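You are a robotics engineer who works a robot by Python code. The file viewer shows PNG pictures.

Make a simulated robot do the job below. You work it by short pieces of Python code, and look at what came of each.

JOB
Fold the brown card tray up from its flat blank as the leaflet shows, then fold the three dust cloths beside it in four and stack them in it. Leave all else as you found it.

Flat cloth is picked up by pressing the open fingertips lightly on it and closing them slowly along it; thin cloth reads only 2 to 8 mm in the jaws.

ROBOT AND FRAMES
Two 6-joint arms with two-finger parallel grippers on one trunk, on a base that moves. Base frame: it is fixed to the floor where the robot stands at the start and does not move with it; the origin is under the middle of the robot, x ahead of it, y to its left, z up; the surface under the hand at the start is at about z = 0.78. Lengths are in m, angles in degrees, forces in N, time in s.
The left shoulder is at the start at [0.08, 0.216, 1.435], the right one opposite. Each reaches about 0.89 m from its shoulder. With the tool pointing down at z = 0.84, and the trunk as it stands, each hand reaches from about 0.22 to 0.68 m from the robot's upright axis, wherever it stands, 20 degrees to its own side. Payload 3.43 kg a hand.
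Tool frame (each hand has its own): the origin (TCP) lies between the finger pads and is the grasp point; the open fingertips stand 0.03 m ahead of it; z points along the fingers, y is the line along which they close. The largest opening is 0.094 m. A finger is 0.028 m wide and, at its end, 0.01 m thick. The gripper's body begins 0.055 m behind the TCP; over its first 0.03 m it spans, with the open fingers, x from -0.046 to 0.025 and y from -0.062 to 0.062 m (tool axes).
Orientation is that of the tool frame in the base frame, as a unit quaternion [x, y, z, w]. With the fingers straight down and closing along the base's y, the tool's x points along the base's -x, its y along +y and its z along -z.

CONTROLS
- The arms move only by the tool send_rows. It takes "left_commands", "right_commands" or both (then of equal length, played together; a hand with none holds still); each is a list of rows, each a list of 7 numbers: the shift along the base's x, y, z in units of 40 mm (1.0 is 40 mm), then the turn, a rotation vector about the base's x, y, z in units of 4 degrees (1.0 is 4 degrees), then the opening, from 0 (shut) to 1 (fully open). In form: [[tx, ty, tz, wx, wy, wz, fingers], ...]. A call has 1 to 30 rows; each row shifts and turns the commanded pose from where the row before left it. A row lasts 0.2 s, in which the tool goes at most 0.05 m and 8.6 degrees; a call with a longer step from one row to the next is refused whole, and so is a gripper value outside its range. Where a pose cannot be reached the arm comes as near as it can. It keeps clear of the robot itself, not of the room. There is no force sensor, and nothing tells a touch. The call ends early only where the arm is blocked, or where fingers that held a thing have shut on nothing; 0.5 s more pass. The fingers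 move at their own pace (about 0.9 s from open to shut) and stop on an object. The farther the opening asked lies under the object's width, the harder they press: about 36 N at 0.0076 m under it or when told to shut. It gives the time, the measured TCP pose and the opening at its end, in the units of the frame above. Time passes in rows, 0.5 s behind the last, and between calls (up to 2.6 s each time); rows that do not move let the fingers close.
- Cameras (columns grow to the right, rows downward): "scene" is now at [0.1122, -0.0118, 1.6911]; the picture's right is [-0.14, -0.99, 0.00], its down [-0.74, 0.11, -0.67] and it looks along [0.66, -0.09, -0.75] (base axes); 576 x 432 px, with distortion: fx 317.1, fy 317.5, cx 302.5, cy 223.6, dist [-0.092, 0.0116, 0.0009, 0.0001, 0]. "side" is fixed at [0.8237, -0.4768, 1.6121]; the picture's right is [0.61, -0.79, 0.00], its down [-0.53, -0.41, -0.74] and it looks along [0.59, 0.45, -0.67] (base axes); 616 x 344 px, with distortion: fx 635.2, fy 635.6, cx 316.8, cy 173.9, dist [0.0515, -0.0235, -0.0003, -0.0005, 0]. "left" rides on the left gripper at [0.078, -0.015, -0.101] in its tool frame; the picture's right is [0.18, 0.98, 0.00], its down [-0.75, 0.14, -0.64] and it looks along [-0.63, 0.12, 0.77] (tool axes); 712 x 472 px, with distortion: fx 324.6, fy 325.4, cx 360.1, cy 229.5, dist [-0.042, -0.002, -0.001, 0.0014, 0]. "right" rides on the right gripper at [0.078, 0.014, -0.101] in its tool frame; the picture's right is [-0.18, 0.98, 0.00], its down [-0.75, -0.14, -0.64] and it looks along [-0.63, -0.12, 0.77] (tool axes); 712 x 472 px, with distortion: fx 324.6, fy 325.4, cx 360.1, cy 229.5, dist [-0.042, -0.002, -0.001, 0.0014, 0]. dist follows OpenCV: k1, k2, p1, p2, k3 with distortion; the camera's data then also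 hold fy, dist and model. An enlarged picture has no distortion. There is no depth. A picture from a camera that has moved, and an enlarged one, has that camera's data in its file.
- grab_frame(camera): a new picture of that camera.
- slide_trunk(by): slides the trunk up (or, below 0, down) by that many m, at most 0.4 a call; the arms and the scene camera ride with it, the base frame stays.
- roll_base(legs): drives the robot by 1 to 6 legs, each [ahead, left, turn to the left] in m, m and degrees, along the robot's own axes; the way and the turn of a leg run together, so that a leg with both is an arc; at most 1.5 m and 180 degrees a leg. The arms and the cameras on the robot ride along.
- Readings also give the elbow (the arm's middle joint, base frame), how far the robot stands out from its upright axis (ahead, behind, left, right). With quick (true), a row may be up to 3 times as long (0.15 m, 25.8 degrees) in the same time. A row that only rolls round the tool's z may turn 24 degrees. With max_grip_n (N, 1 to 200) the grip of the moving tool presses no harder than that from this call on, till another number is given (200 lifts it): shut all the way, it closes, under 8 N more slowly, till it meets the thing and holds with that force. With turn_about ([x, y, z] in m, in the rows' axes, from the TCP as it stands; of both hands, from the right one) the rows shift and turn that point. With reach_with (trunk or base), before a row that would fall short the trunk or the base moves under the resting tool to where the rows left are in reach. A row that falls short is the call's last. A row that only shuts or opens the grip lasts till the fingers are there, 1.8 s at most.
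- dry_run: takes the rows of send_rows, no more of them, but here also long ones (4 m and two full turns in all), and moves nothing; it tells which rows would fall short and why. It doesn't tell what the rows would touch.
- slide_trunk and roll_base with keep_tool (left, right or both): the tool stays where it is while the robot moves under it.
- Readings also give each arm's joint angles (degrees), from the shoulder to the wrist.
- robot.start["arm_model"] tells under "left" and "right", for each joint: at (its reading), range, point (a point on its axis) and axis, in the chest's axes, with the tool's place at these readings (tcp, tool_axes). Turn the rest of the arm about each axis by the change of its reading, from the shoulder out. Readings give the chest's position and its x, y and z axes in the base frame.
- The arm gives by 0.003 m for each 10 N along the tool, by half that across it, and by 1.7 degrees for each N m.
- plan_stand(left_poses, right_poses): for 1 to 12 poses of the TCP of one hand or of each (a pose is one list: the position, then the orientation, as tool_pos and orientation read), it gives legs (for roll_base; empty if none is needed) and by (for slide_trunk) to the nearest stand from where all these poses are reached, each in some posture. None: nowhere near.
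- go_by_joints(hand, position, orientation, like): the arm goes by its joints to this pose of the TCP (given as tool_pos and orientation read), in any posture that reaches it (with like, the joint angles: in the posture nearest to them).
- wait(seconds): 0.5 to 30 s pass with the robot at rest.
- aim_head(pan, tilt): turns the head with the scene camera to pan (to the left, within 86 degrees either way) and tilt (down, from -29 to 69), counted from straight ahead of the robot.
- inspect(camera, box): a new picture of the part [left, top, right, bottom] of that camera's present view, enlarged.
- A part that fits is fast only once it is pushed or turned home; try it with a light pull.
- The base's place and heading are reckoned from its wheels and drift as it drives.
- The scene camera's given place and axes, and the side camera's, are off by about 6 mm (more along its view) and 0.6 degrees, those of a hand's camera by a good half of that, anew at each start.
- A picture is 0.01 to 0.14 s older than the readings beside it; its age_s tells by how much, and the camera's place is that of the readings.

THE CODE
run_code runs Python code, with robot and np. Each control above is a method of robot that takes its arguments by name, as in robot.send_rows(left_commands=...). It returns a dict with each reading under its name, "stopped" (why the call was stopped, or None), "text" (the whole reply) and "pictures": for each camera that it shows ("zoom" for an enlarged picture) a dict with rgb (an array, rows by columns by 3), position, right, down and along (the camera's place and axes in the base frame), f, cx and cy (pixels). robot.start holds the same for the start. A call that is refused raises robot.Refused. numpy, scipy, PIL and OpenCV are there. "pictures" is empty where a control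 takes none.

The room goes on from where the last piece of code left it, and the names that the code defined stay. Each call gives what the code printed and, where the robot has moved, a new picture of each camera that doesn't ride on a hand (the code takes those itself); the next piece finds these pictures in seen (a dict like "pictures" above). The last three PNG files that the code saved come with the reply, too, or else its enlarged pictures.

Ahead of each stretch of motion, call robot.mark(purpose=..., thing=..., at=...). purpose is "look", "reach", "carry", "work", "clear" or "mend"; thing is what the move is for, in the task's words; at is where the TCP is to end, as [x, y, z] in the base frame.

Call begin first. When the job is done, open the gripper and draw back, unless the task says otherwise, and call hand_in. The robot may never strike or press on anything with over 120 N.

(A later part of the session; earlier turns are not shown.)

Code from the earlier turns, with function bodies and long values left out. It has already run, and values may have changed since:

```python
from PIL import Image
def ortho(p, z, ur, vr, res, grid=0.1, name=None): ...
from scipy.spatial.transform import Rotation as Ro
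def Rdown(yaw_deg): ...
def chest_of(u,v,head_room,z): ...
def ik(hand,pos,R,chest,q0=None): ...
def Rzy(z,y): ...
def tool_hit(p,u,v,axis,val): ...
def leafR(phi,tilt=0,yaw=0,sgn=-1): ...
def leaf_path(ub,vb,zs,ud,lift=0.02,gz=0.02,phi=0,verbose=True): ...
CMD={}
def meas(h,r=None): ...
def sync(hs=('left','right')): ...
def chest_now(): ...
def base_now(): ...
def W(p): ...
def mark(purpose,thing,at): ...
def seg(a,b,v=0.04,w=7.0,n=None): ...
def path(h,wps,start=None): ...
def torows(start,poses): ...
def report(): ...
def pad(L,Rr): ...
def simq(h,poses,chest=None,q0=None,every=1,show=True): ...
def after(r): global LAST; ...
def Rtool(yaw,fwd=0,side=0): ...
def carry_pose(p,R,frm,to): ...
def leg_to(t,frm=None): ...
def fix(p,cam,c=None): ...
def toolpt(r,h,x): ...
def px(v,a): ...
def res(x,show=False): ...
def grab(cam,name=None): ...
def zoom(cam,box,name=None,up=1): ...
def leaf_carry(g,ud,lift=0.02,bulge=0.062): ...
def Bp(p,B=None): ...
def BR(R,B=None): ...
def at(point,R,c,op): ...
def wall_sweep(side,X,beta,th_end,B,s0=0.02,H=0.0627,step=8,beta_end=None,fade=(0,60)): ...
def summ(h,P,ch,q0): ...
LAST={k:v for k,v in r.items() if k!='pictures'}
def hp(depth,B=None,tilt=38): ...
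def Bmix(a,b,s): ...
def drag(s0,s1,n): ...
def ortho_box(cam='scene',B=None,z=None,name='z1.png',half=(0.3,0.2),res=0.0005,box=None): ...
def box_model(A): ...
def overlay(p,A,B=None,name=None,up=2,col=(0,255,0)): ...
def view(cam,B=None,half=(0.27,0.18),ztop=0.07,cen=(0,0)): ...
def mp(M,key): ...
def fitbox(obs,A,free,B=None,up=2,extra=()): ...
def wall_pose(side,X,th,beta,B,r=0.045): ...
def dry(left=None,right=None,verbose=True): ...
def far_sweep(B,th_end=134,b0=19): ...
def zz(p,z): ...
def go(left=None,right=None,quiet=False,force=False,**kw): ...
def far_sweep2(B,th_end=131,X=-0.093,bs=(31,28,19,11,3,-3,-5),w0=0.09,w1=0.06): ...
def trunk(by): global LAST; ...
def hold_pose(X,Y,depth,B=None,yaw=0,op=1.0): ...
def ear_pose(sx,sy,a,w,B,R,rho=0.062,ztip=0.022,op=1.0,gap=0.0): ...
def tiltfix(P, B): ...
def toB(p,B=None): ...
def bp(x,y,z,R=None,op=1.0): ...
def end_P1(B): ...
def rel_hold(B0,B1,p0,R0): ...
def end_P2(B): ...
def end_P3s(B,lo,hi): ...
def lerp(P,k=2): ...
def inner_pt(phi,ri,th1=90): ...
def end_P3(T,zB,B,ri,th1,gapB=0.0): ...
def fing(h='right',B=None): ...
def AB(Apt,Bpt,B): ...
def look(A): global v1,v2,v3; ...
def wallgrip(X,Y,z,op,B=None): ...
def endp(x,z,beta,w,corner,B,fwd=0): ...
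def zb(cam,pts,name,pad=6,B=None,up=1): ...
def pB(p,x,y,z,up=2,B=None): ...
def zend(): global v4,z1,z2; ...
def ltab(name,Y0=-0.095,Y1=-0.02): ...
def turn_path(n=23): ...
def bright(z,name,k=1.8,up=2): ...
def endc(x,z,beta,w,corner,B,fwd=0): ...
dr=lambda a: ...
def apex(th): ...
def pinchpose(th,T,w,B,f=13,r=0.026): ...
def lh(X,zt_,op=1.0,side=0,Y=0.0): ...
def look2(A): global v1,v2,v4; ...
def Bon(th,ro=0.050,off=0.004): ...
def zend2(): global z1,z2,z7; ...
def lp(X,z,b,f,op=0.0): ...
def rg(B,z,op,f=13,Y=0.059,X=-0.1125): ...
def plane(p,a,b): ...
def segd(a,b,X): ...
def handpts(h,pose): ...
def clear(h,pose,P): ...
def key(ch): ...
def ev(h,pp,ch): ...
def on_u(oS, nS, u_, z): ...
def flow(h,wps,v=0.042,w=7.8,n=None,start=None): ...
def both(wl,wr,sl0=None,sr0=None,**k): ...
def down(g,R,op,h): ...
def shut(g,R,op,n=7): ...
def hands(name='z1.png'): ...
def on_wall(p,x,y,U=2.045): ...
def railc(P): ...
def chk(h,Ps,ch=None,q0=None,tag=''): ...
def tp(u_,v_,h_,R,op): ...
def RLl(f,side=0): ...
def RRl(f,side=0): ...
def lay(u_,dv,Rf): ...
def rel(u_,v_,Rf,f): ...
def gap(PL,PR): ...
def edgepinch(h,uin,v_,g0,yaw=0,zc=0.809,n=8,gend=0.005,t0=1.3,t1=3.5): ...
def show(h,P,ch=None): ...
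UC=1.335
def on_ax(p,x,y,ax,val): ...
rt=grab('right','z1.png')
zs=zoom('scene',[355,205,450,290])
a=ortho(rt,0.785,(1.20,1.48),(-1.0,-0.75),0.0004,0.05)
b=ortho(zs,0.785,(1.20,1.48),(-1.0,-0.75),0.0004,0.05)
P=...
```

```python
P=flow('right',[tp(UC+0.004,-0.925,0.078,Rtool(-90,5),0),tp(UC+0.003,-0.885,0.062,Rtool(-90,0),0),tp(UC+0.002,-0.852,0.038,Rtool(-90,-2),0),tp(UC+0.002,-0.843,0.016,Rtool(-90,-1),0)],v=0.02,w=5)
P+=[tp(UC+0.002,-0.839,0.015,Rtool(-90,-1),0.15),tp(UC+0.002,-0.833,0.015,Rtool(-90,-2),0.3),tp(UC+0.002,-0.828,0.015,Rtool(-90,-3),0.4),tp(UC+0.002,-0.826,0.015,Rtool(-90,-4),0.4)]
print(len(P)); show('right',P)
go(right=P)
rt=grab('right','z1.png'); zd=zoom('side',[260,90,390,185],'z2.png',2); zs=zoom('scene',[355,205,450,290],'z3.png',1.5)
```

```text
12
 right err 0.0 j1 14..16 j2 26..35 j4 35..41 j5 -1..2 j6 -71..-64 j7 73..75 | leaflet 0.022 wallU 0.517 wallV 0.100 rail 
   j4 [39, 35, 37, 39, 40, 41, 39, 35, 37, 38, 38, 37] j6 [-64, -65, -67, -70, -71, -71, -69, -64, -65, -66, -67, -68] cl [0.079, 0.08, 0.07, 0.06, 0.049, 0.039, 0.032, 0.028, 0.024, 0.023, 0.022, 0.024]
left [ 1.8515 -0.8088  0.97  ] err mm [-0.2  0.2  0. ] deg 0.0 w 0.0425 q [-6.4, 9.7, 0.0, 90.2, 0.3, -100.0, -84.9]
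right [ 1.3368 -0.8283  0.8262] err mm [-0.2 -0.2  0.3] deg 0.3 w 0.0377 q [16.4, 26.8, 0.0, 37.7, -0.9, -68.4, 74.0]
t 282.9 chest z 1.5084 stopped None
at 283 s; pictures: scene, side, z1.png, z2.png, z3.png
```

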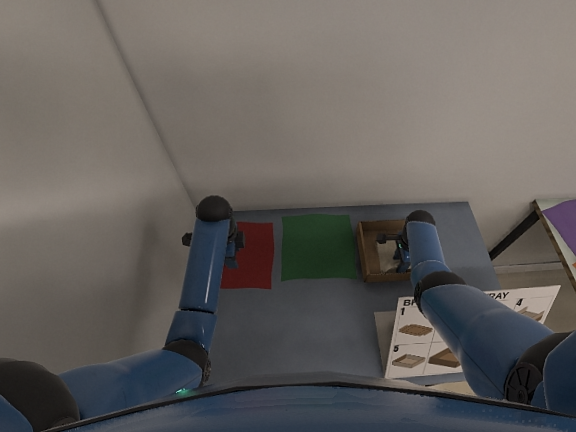

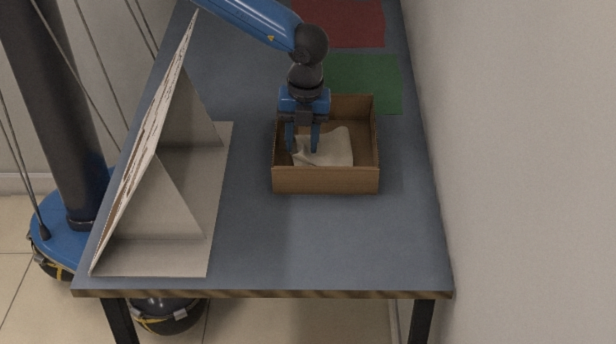

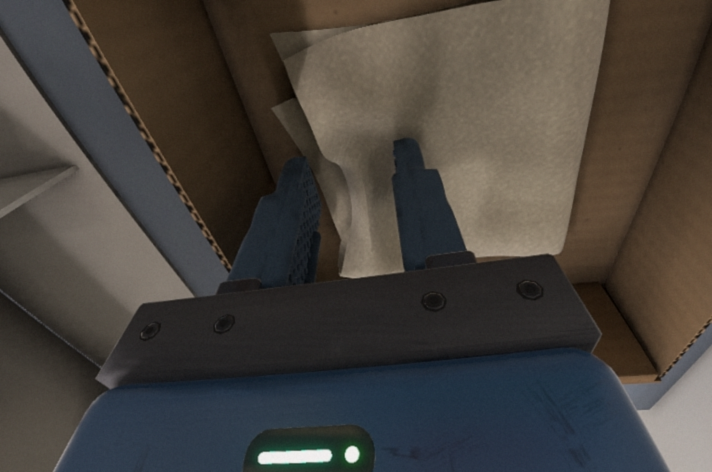

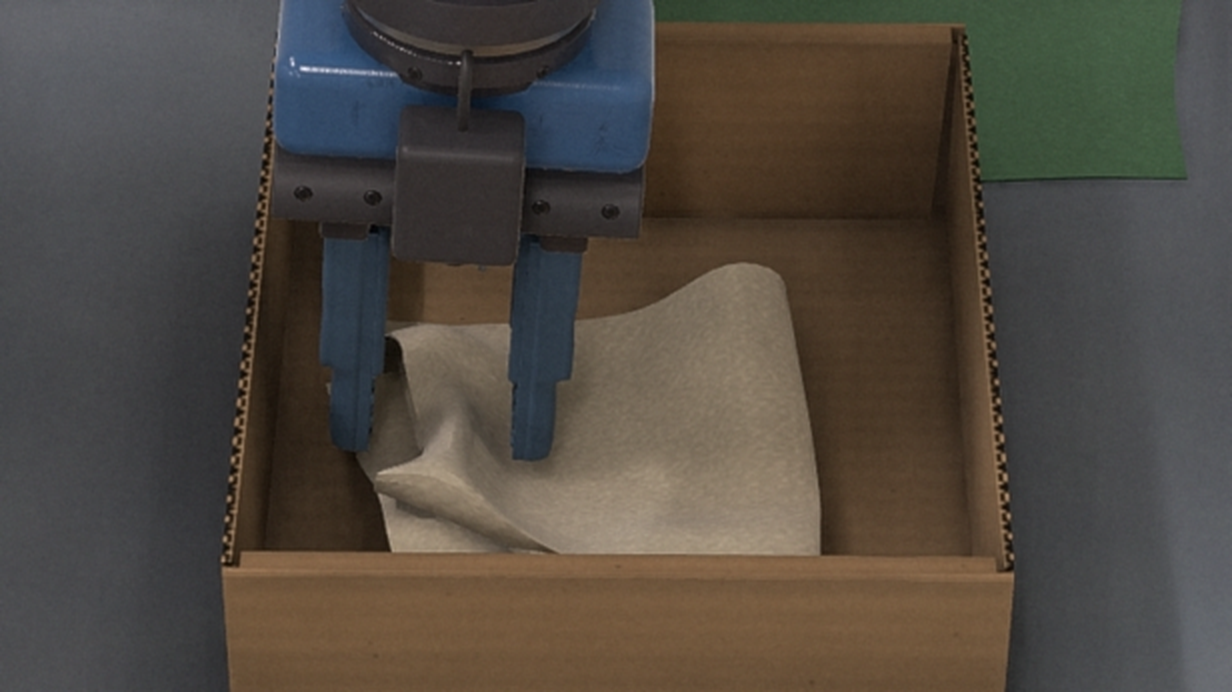

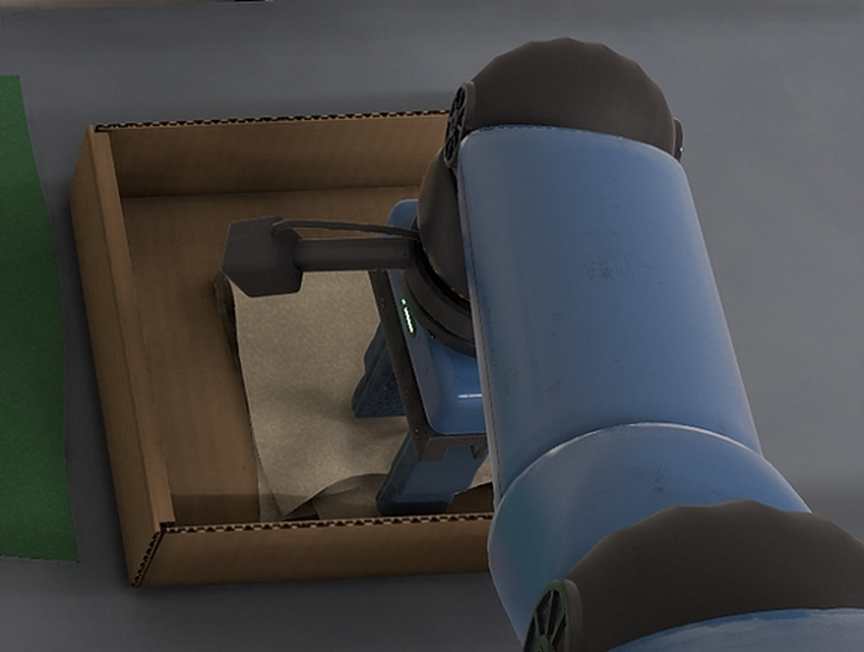

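```python
zoom('right',[250,10,450,290],'z1.png',1.5); zoom('side',[280,125,340,170],'z2.png',2); zoom('scene',[372,252,412,282],'z3.png',1.5);
```

```text
at 283 s; pictures: z1.png, z2.png, z3.png
```

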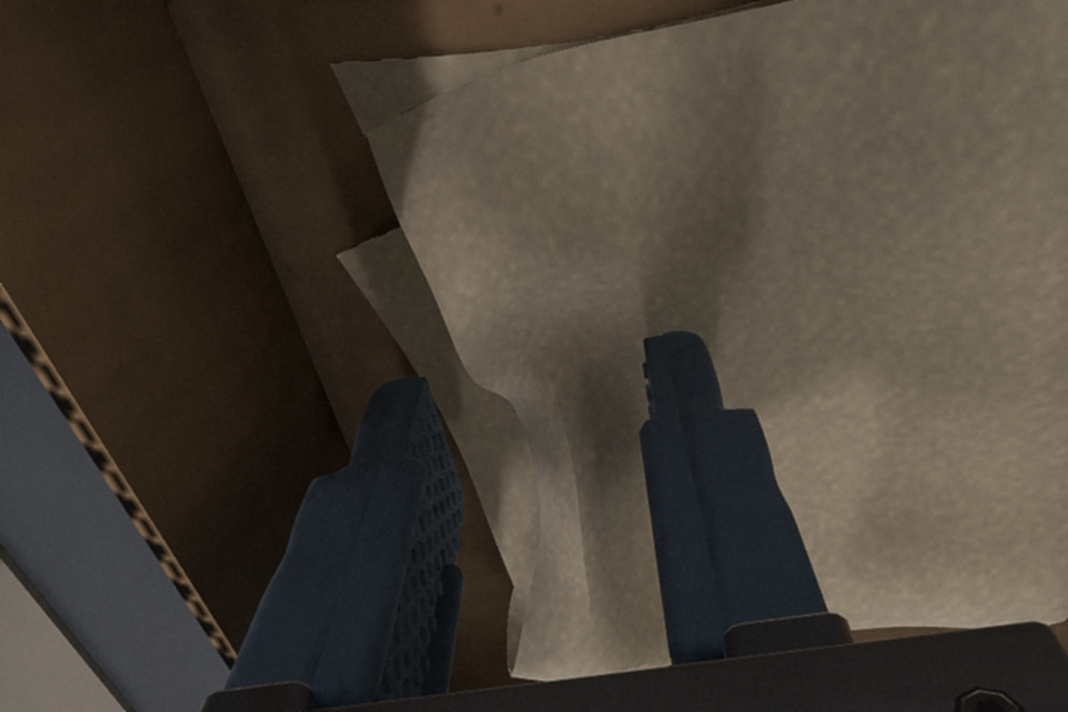

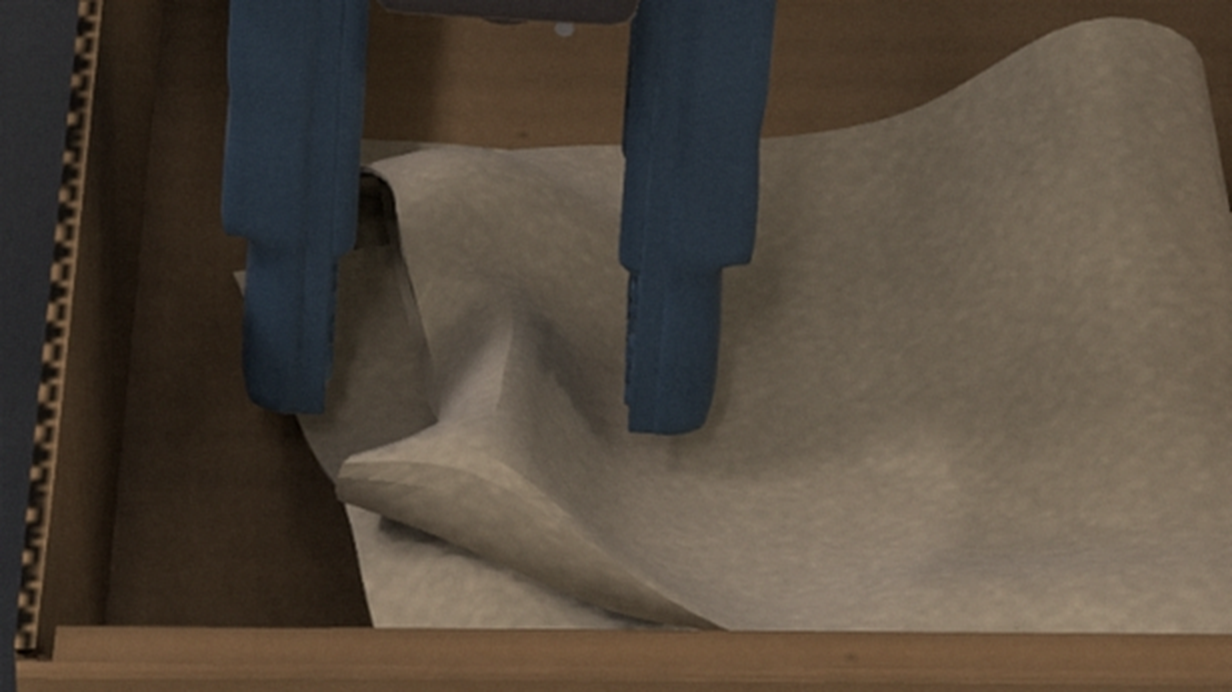

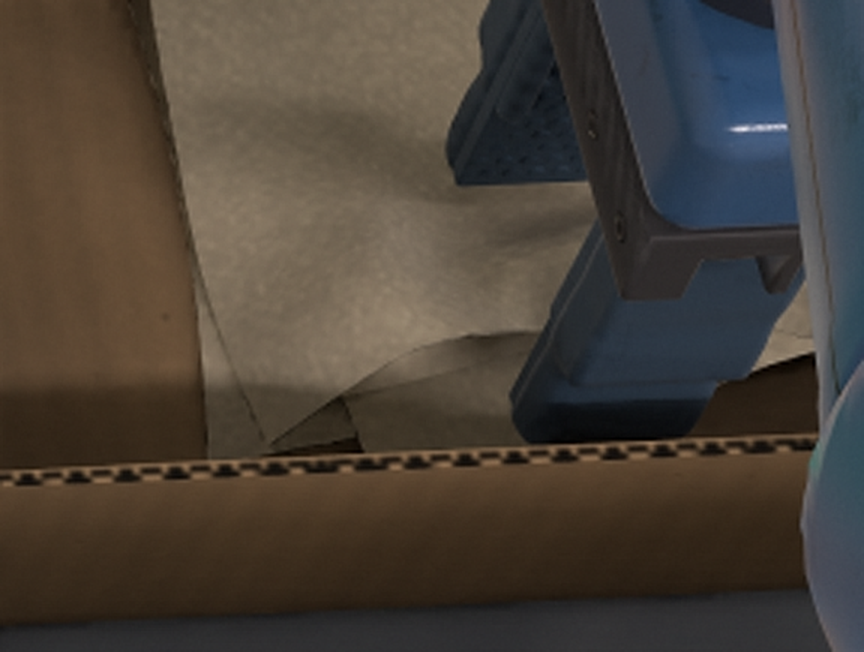

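```python
def handpts(h,pose):
    p,R,op=pose; s_=-1 if h=='left' else 1; w=op*0.047
    T=[[x,y,z] for x in (-0.025,0.025) for y in np.linspace(-0.062,0.062,7) for z in (-0.055,-0.08,-0.105)]
    T+=[[-0.046,y,z] for y in (-0.02,0,0.02) for z in (-0.06,-0.08,-0.10,-0.12)]
    T+=[[0.04*np.cos(a),0.04*np.sin(a),z] for a in np.arange(0,6.28,0.524) for z in (-0.125,-0.15,-0.18,-0.205,-0.23)]
    T+=[[x,s_*0.015+y,z] for x,z in ((0.062,-0.114),(0.09,-0.09),(0.101,-0.110),(0.080,-0.136)) for y in (-0.02,0,0.02)]
    T+=[[x,sg*(w+t),z] for x in (-0.014,0.014) for sg in (-1,1) for t,z in ((0,0.03),(0.01,0.03),(0.02,0.0),(0.02,-0.05))]
    return p+R.apply(np.array(T))
def chz(z):
    c=chest_now(); return (np.array([c[0][0],c[0][1],z]),c[1])
for z in (1.385,1.40,1.41):
  for sl_,sr_ in ((-10,-10),(-15,-10),(-15,-15)):
    L_=[tp(1.689,-0.920,h_,Rtool(-91.3,0,sl_),0.45) for h_ in (0.05,0.002)]; R_=[tp(1.513,-0.916,h_,Rtool(-91.3,0,sr_),0.45) for h_ in (0.05,0.002)]
    print(z,sl_,sr_,'gap',round(gap(L_,R_),3)); chk('left',L_,chz(z)); chk('right',R_,chz(z))
```

```text
1.385 -10 -10 gap 0.027
 left err 0.0 j1 -17..-17 j2 34..37 j4 40..54 j5 9..9 j6 -85..-74 j7 -75..-73 | leaflet 0.299 wallU 0.086 wallV 0.107 rail [0.165 0.174]
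 right err 0.0 j1 -9..-9 j2 29..31 j4 51..62 j5 -9..-9 j6 -93..-84 j7 100..101 | leaflet 0.010 wallU 0.408 wallV 0.111 rail 
1.385 -15 -10 gap 0.037
 left err 0.0 j1 -15..-15 j2 33..36 j4 41..55 j5 14..15 j6 -84..-74 j7 -79..-76 | leaflet 0.308 wallU 0.086 wallV 0.107 rail [0.161 0.17 ]
 right err 0.0 j1 -9..-9 j2 29..31 j4 51..62 j5 -9..-9 j6 -93..-84 j7 100..101 | leaflet 0.010 wallU 0.408 wallV 0.111 rail 
1.385 -15 -15 gap 0.024
 left err 0.0 j1 -15..-15 j2 33..36 j4 41..55 j5 14..15 j6 -84..-74 j7 -79..-76 | leaflet 0.308 wallU 0.086 wallV 0.107 rail [0.161 0.17 ]
 right err 0.0 j1 -11..-11 j2 30..32 j4 48..60 j5 -14..-14 j6 -93..-83 j7 102..104 | leaflet 0.020 wallU 0.398 wallV 0.111 rail 
1.4 -10 -10 gap 0.027
 left err 0.0 j1 -17..-17 j2 34..39 j4 33..50 j5 9..10 j6 -82..-69 j7 -76..-74 | leaflet 0.299 wallU 0.086 wallV 0.107 rail [0.176 0.19 ]
 right err 0.0 j1 -9..-9 j2 29..32 j4 46..59 j5 -10..-9 j6 -90..-80 j7 100..102 | leaflet 0.018 wallU 0.408 wallV 0.111 rail 
1.4 -15 -10 gap 0.037
 left err 0.0 j1 -15..-15 j2 33..38 j4 35..51 j5 14..15 j6 -81..-69 j7 -80..-77 | leaflet 0.308 wallU 0.086 wallV 0.107 rail [0.172 0.185]
 right err 0.0 j1 -9..-9 j2 29..32 j4 46..59 j5 -10..-9 j6 -90..-80 j7 100..102 | leaflet 0.018 wallU 0.408 wallV 0.111 rail 
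1.4 -15 -15 gap 0.024
 left err 0.0 j1 -15..-15 j2 33..38 j4 35..51 j5 14..15 j6 -81..-69 j7 -80..-77 | leaflet 0.308 wallU 0.086 wallV 0.107 rail [0.172 0.185]
 right err 0.0 j1 -11..-11 j2 30..33 j4 43..57 j5 -14..-14 j6 -90..-80 j7 102..105 | leaflet 0.028 wallU 0.398 wallV 0.111 rail 
1.41 -10 -10 gap 0.027
 left err 0.0 j1 -17..-17 j2 35..41 j4 26..47 j5 9..10 j6 -80..-65 j7 -77..-74 | leaflet 0.301 wallU 0.086 wallV 0.107 rail [0.185 0.204]
 right err 0.0 j1 -9..-9 j2 29..33 j4 42..57 j5 -10..-9 j6 -88..-77 j7 101..102 | leaflet 0.024 wallU 0.408 wallV 0.111 rail 
1.41 -15 -10 gap 0.037
 left err 0.0 j1 -15..-15 j2 34..40 j4 29..49 j5 14..15 j6 -79..-66 j7 -81..-77 | leaflet 0.308 wallU 0.086 wallV 0.107 rail [0.18  0.198]
 right err 0.0 j1 -9..-9 j2 29..33 j4 42..57 j5 -10..-9 j6 -88..-77 j7 101..102 | leaflet 0.024 wallU 0.408 wallV 0.111 rail 
1.41 -15 -15 gap 0.024
 left err 0.0 j1 -15..-15 j2 34..40 j4 29..49 j5 14..15 j6 -79..-66 j7 -81..-77 | leaflet 0.308 wallU 0.086 wallV 0.107 rail [0.18  0.198]
 right err 0.0 j1 -11..-11 j2 30..34 j4 39..54 j5 -15..-14 j6 -88..-77 j7 103..106 | leaflet 0.034 wallU 0.398 wallV 0.111 rail
at 283 s; pictures: none, as the robot has not moved
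```

```python
def Rt2(yaw,fwd=0,side=0): return Ro.from_euler('x',-fwd,degrees=True)*Rtool(yaw,0,side)
DZ=0.092
GLg=(1.684,-0.920); GRg=(1.508,-0.916); SL_,SR_=-12,-11
A1=flow('right',[tp(UC+0.002,-0.835,0.05,Rtool(-90,-4),0.4),tp(UC+0.02,-0.86,0.10,Rtool(-90,-2),0.45)],v=0.035)
PL,PR=both([tp(*GLg,0.05+DZ,Rt2(-91.3,0,SL_),0.45)],[tp(1.43,-0.895,0.135,Rt2(-91,0,-6),0.45),tp(*GRg,0.05+DZ,Rt2(-91.3,0,SR_),0.45)],None,A1[-1])
show('right',A1+PR); chk('left',PL); print(gap(PL,PR))
mark('clear','cream dust cloth',A1[-1][0])
go(right=A1)
rt=grab('right','z1.png'); zd=zoom('side',[260,90,390,185],'z2.png',2)
a=ortho(rt,0.79,(1.20,1.48),(-1.0,-0.75),0.0003,0.05,'z3.png')
```

```text
right err 0.0 j1 -9..15 j2 23..30 j4 47..64 j5 -10..0 j6 -88..-76 j7 74..101 | leaflet 0.026 wallU 0.411 wallV 0.111 rail 
   j4 [47, 55, 60, 63, 64, 63, 60, 55] j6 [-76, -81, -85, -87, -88, -88, -88, -87] cl [0.026, 0.032, 0.041, 0.048, 0.055, 0.064, 0.08, 0.099]
 left err 0.0 j1 -17..-9 j2 13..35 j4 45..83 j5 2..11 j6 -97..-78 j7 -81..-75 | leaflet 0.319 wallU 0.086 wallV 0.107 rail [0.129 0.156 0.185 0.216 0.251]
0.028528720840581407
left [ 1.8518 -0.8089  0.9699] err mm [ 0.1  0.1 -0.1] deg 0.0 w 0.0425 q [-6.4, 9.7, 0.0, 90.2, 0.2, -100.0, -84.9]
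right [ 1.355  -0.8612  0.9107] err mm [-0.  -0.1 -0.3] deg 0.1 w 0.0425 q [13.4, 22.9, 0.0, 60.6, -0.4, -85.3, 76.6]
t 283.9 chest z 1.5084 stopped None
at 284 s; pictures: scene, side, z1.png, z2.png, z3.png
```

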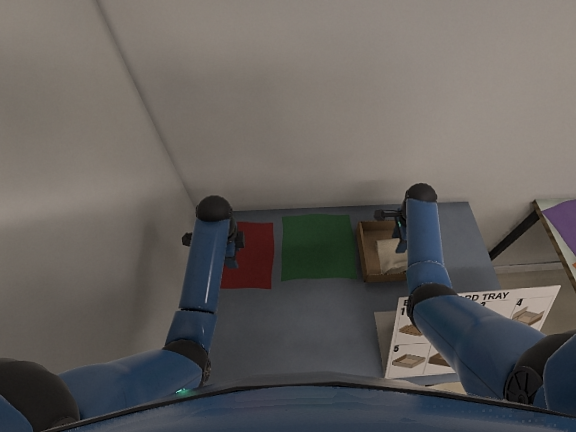

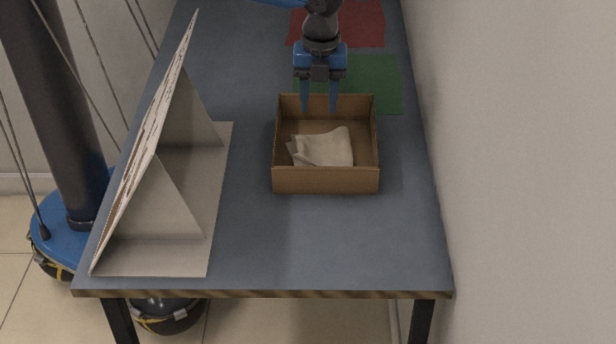

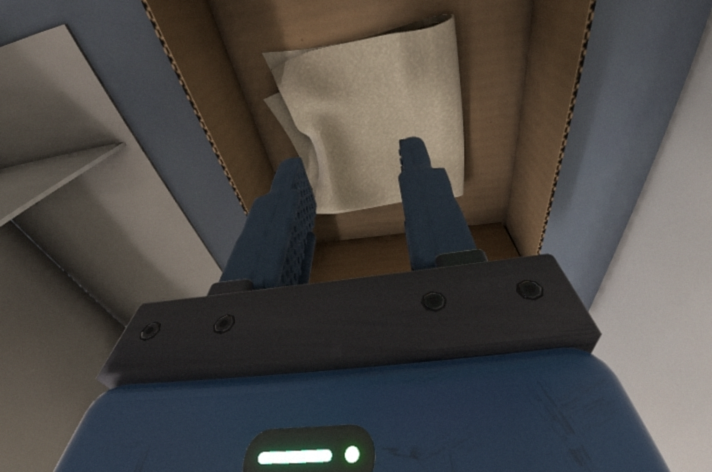

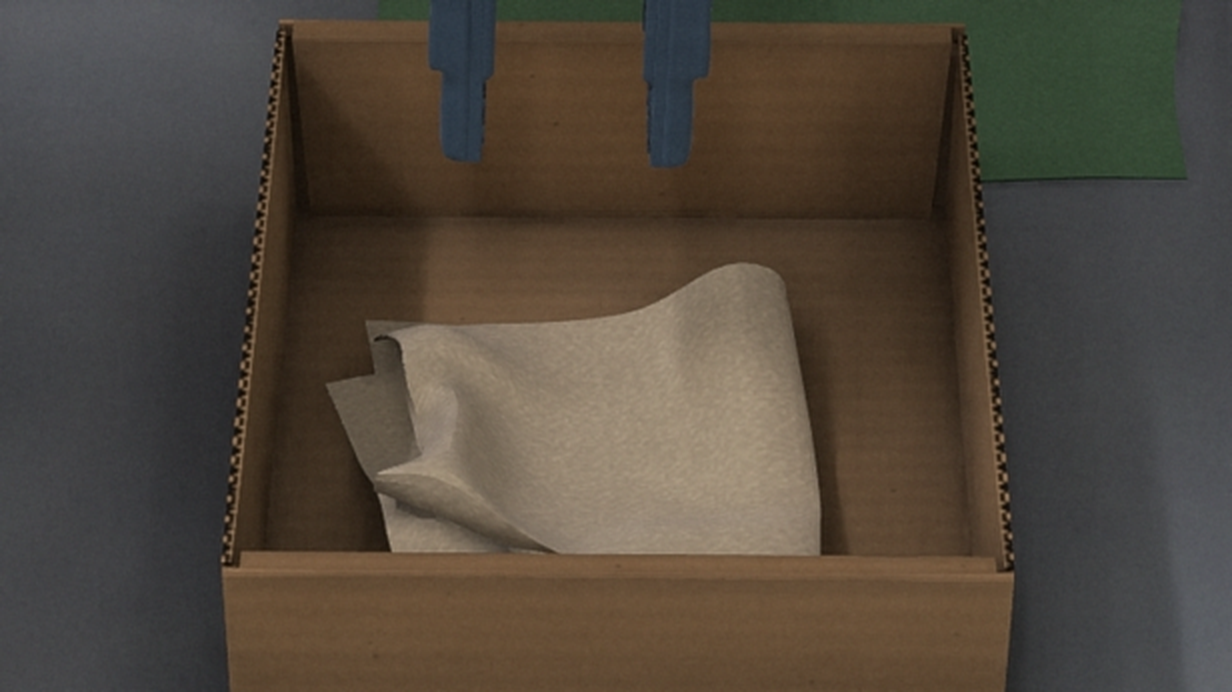

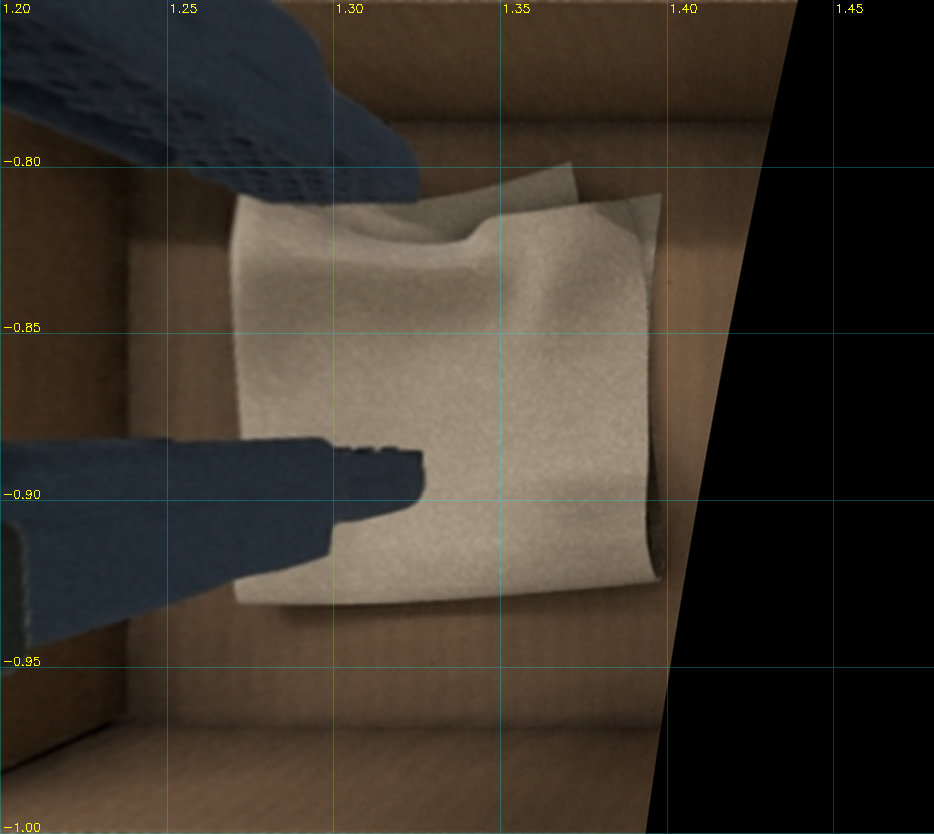

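```python
mark('reach','green dust cloth',tp(*GLg,0.0,Rt2(-91.3,0,SL_),0)[0])
go(PL,PR,quiet=True)
trunk(-DZ)
lf,rt=hands('z1.png')
a=ortho(lf,0.781,(1.42,1.80),(-1.10,-0.74),0.0006,0.05); b=ortho(rt,0.781,(1.42,1.80),(-1.10,-0.74),0.0006,0.05)
Image.fromarray(np.hstack([a,b])).save('z2.png'); print(LAST['chest axes'])
```

```text
left [ 1.6904 -0.9212  0.8614] err mm [ 0.2 -1.2  1.1] deg 0.4 w 0.0425 q [-17.6, 35.7, 0.0, 46.3, 11.4, -78.2, -75.8]
right [ 1.5135 -0.9168  0.8604] err mm [-0.2 -0.8 -0. ] deg 0.3 w 0.0425 q [-9.2, 30.3, 0.0, 55.5, -10.7, -87.6, 101.1]
t 287.7 chest z 1.4162 stopped None
[[0.6011, -0.7992, -0.0001], [0.7992, 0.6011, 0.0], [0.0, -0.0001, 1.0]]
at 288 s; pictures: scene, side, z1.png, z2.png
```

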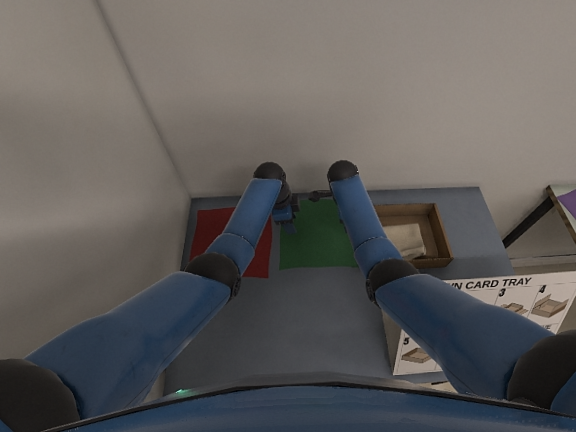

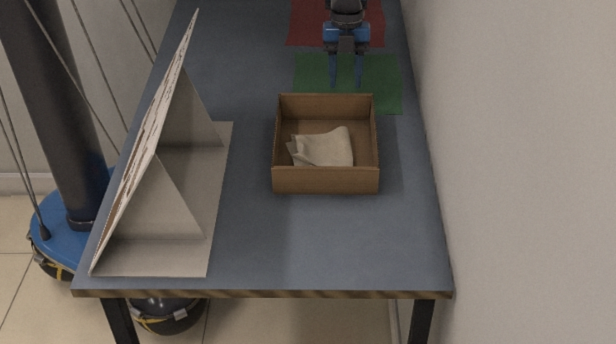

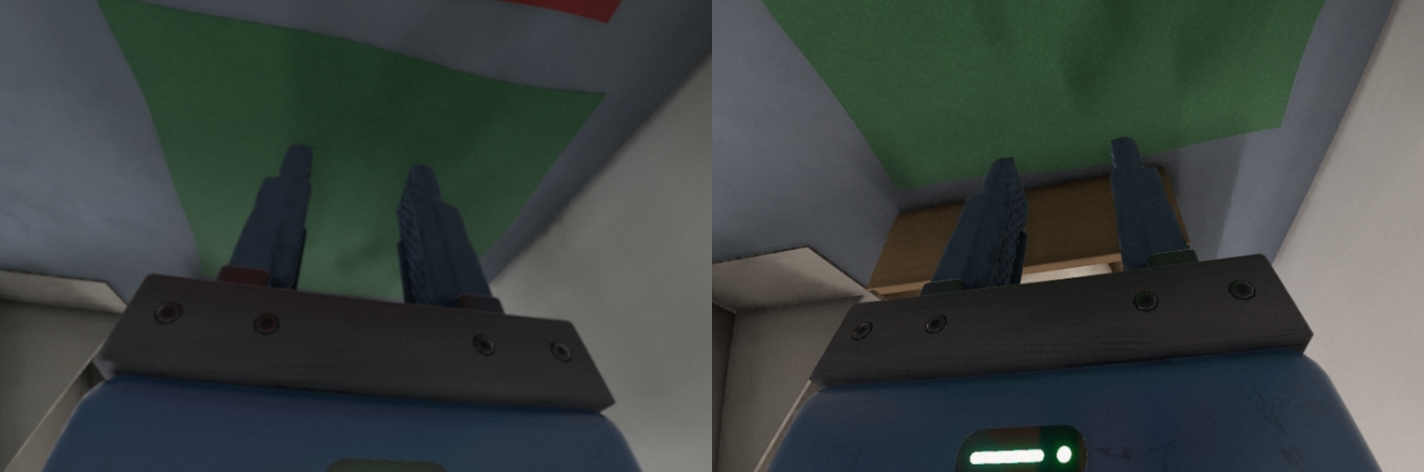

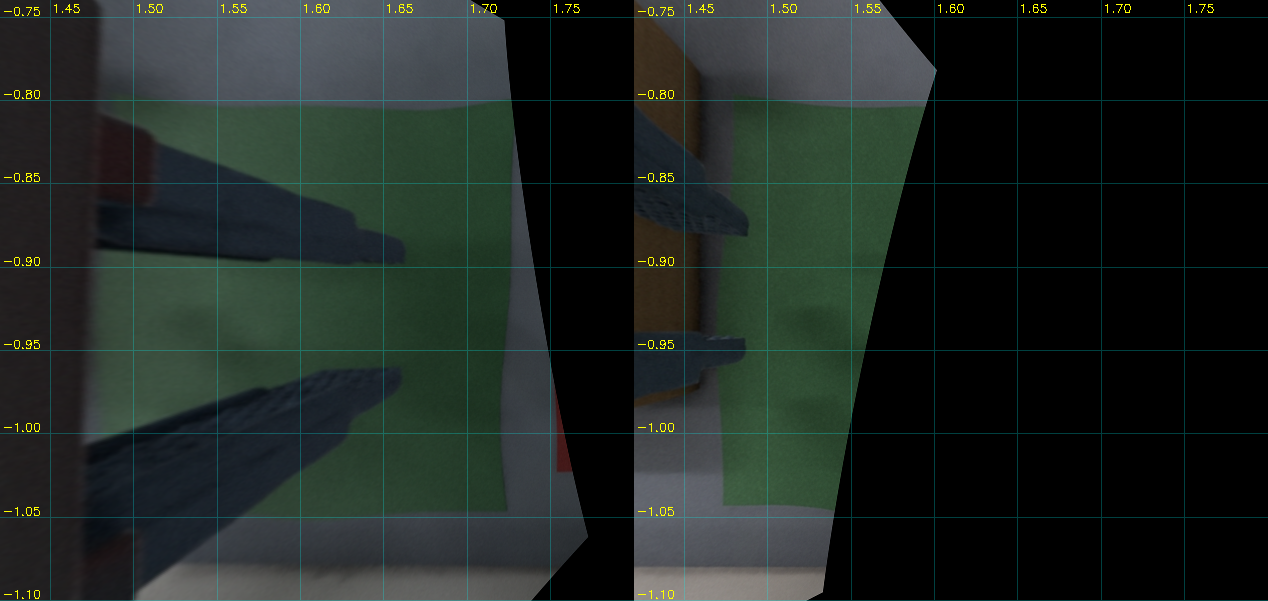

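```python
def pinch(h,uv,R,op=0.45,h0=-0.0005):
    g=tp(*uv,h0,R,op)[0]
    P=path(h,[(g+[0,0,0.02],R,op,0.035),(g+[0,0,0.006],R,op,0.015),(g,R,op,0.01)])
    return P+shut(g,R,op)
GLg=(1.684,-0.9215); GRg=(1.508,-0.9185)
PL=pinch('left',GLg,Rt2(-91.3,0,SL_)); PR=pinch('right',GRg,Rt2(-91.3,0,SR_)); print(len(PL),len(PR))
chk('left',PL); chk('right',PR)
go(PL,PR)
hands('z1.png')
a=zoom('left',[280,80,460,200]); b=zoom('right',[260,70,440,190]); Image.fromarray(np.hstack([a['rgb'],b['rgb']])).save('z2.png')
```

```text
11 11
 left err 0.9 j1 -17..-17 j2 39..47 j4 12..32 j5 12..13 j6 -69..-57 j7 -80..-77 | leaflet 0.303 wallU 0.086 wallV 0.106 rail [0.203 0.214 0.223 0.223 0.223 0.223 0.223 0.223 0.223 0.223 0.223]
 right err 0.0 j1 -9..-9 j2 32..35 j4 37..45 j5 -11..-11 j6 -80..-74 j7 102..103 | leaflet 0.033 wallU 0.411 wallV 0.109 rail 
left [ 1.6904 -0.9218  0.8132] err mm [ 0.2 -0.3  3.4] deg 0.5 w 0.0019 q [-17.6, 48.1, 0.0, 12.2, 13.2, -57.0, -80.8]
right [ 1.5142 -0.9194  0.813 ] err mm [ 0.5 -0.9  3.1] deg 0.5 w 0.0019 q [-9.3, 35.0, 0.0, 38.1, -11.2, -74.7, 103.6]
t 292.1 chest z 1.4173 stopped None
at 292 s; pictures: scene, side, z1.png, z2.png
```

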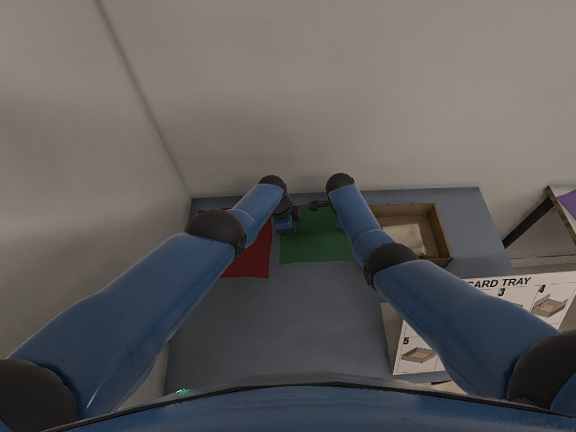

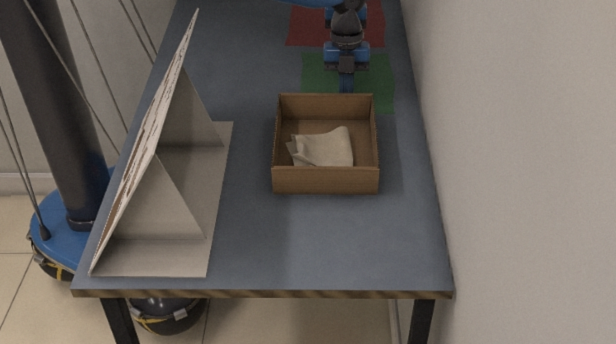

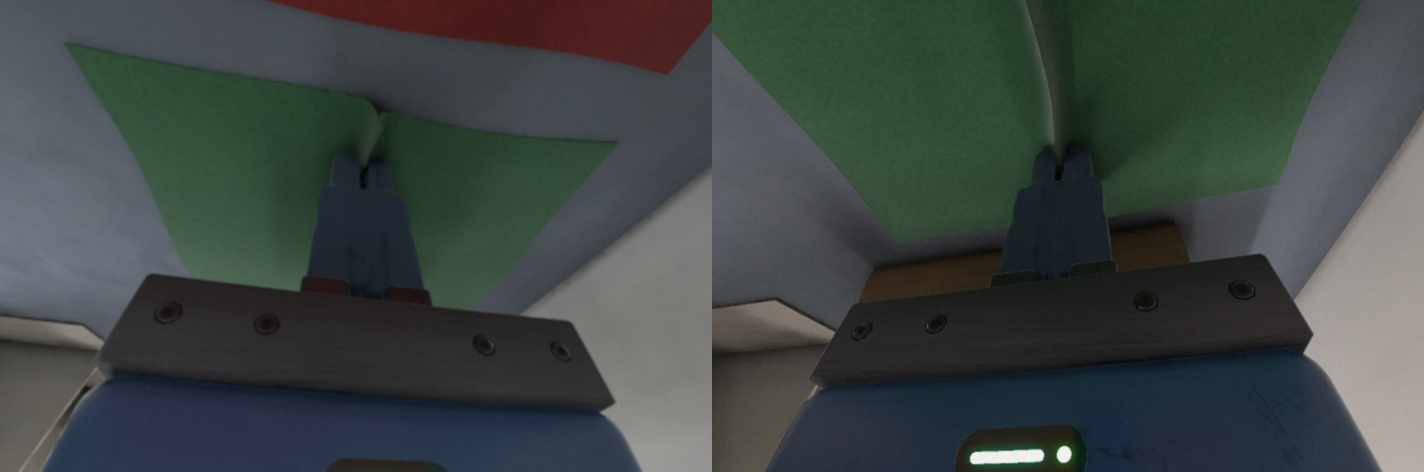

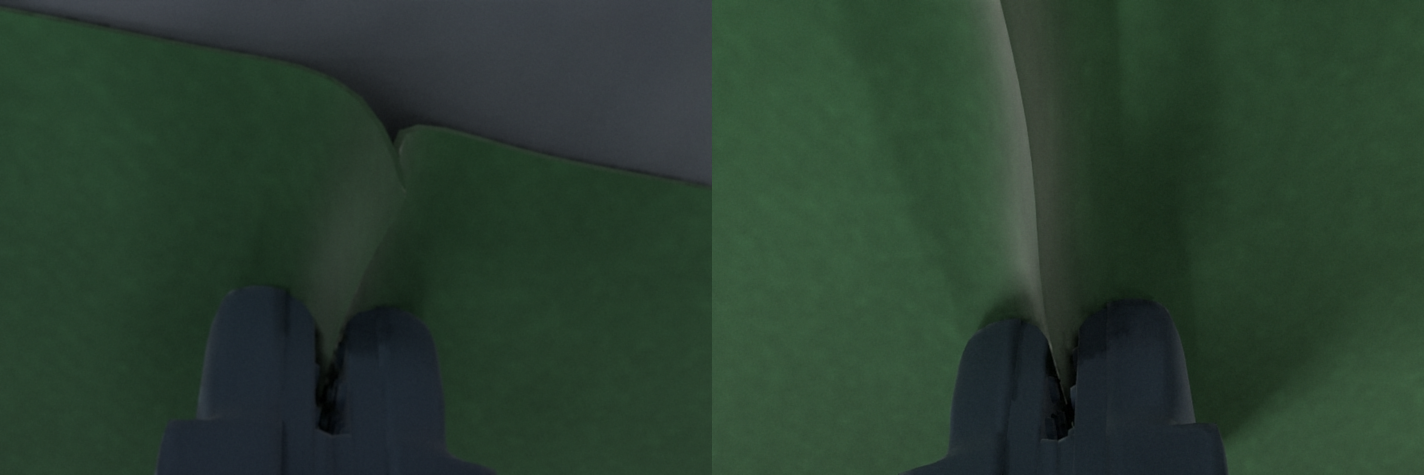

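```python
def layg(u_,dv,sd,du,vf=-0.762,f=16,yaw=-91.3,sd1=None):
    sd1=sd if sd1 is None else sd1
    return [tp(u_+0.3*du,vf-0.142+dv,0.113,Rt2(yaw,1,sd),0),tp(u_+du,vf-0.11+dv,0.117,Rt2(yaw,4,sd1),0),tp(u_+du,vf-0.083+dv,0.097,Rt2(yaw,7,sd1),0),tp(u_+du,vf-0.038+dv,0.052,Rt2(yaw,f-4,sd1),0),tp(u_+du,vf+dv,0.013,Rt2(yaw,f,sd1),0)]
UP=0.0905
st={h:(CMD[h][0]+[0,0,UP],CMD[h][1],0.) for h in CMD}
for vf,f in ((-0.762,16),(-0.77,18),(-0.762,20)):
    PL,PR=both(layg(1.684,0,SL_,0.024,vf,f),layg(1.508,0.003,SR_,0.024,vf,f),st['left'],st['right'],v=0.022,w=6)
    print(vf,f,len(PL),gap(PL,PR)); o=chk('left',PL,chz(1.508)); print('  rail end',railc(o[-1][3])); chk('right',PR,chz(1.508))
    o=chk('left',[tp(1.708,vf+0.004,0.026,Rt2(-91.3,f,SL_),0.3),tp(1.712,vf+0.004,0.055,Rt2(-91.3,f-6,SL_),0.3)],chz(1.508))
show('right',[tp(1.54,-0.805,h_,Rtool(0,0,2),0.5) for h_ in (0.055,0.02,0.0)],chz(1.508))
```

```text
-0.762 16 11 0.02834794411331326
 left err 0.0 j1 -24..-16 j2 1..36 j4 38..72 j5 5..11 j6 -78..-52 j7 -77..-70 | leaflet 0.256 wallU 0.086 wallV 0.117 rail [0.252 0.218 0.188 0.161 0.142 0.123 0.107 0.091 0.077 0.064 0.052]
  rail end 0.052222793170936734
 right err 0.0 j1 -19..-9 j2 -1..30 j4 48..75 j5 -17..-11 j6 -85..-62 j7 103..119 | leaflet 0.055 wallU 0.387 wallV 0.120 rail 
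 left err 0.0 j1 -25..-23 j2 0..1 j4 75..80 j5 5..7 j6 -67..-55 j7 -71..-69 | leaflet 0.254 wallU 0.086 wallV 0.284 rail [0.043 0.051]
-0.77 18 11 0.028347865285533125
 left err 0.0 j1 -24..-16 j2 1..37 j4 36..71 j5 4..11 j6 -77..-50 j7 -77..-70 | leaflet 0.256 wallU 0.086 wallV 0.112 rail [0.256 0.222 0.192 0.167 0.148 0.128 0.109 0.092 0.077 0.065 0.054]
  rail end 0.053636287280840154
 right err 0.0 j1 -19..-9 j2 -1..31 j4 47..74 j5 -18..-11 j6 -85..-60 j7 103..120 | leaflet 0.054 wallU 0.387 wallV 0.115 rail 
 left err 0.0 j1 -25..-23 j2 0..1 j4 74..79 j5 4..7 j6 -65..-53 j7 -71..-69 | leaflet 0.255 wallU 0.086 wallV 0.279 rail [0.044 0.052]
-0.762 20 11 0.02834787933094396
 left err 0.0 j1 -26..-16 j2 0..36 j4 38..74 j5 3..11 j6 -78..-48 j7 -77..-68 | leaflet 0.254 wallU 0.086 wallV 0.117 rail [0.251 0.218 0.187 0.161 0.142 0.118 0.097 0.078 0.063 0.051 0.041]
  rail end 0.040698002152911326
 right err 0.0 j1 -20..-9 j2 -3..30 j4 48..77 j5 -20..-11 j6 -85..-58 j7 103..122 | leaflet 0.056 wallU 0.387 wallV 0.120 rail 
 left err 0.0 j1 -26..-24 j2 -2..-1 j4 76..81 j5 2..5 j6 -63..-51 j7 -70..-68 | leaflet 0.254 wallU 0.086 wallV 0.290 rail [0.032 0.038]
 right err 0.0 j1 -8..-8 j2 11..16 j4 51..68 j5 2..2 j6 -79..-67 j7 7..8 | leaflet 0.026 wallU 0.446 wallV 0.238 rail 
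   j4 [68, 58, 51] j6 [-79, -72, -67] cl [0.036, 0.029, 0.026]
at 292 s; pictures: none, as the robot has not moved
```

```python
VF,FF=-0.762,18
mark('work','green dust cloth',tp(1.708,VF,0.013,Rt2(-91.3,FF,SL_),0)[0])
trunk(UP)
PL,PR=both(layg(1.684,0,SL_,0.024,VF,FF),layg(1.508,0.003,SR_,0.024,VF,FF),v=0.022,w=6)
go(PL,PR)
hands('z1.png'); zoom('side',[220,10,380,110],'z2.png',2); zoom('scene',[240,210,400,330],'z3.png',1.5);
```

```text
left [ 1.6909 -0.9211  0.901 ] err mm [0.6 0.4 0.7] deg 0.2 w 0.0019 q [-17.5, 48.4, 0.0, 11.4, 13.5, -56.8, -81.0]
right [ 1.5142 -0.9183  0.8998] err mm [ 0.5  0.2 -0.6] deg 0.2 w 0.0019 q [-9.3, 34.8, 0.0, 38.0, -11.3, -74.7, 103.7]
t 293.8 chest z 1.5064 stopped None
left [ 1.7143 -0.752   0.8237] err mm [0.1 0.9 1.8] deg 0.3 w 0.0019 q [-25.9, -0.3, 0.0, 73.0, 3.6, -51.5, -69.2]
right [ 1.5375 -0.7491  0.8228] err mm [-0.3  0.8  0.8] deg 0.1 w 0.0019 q [-20.5, -2.7, 0.0, 75.6, -18.9, -61.2, 121.0]
t 297.5 chest z 1.507 stopped None
at 297 s; pictures: scene, side, z1.png, z2.png, z3.png
```

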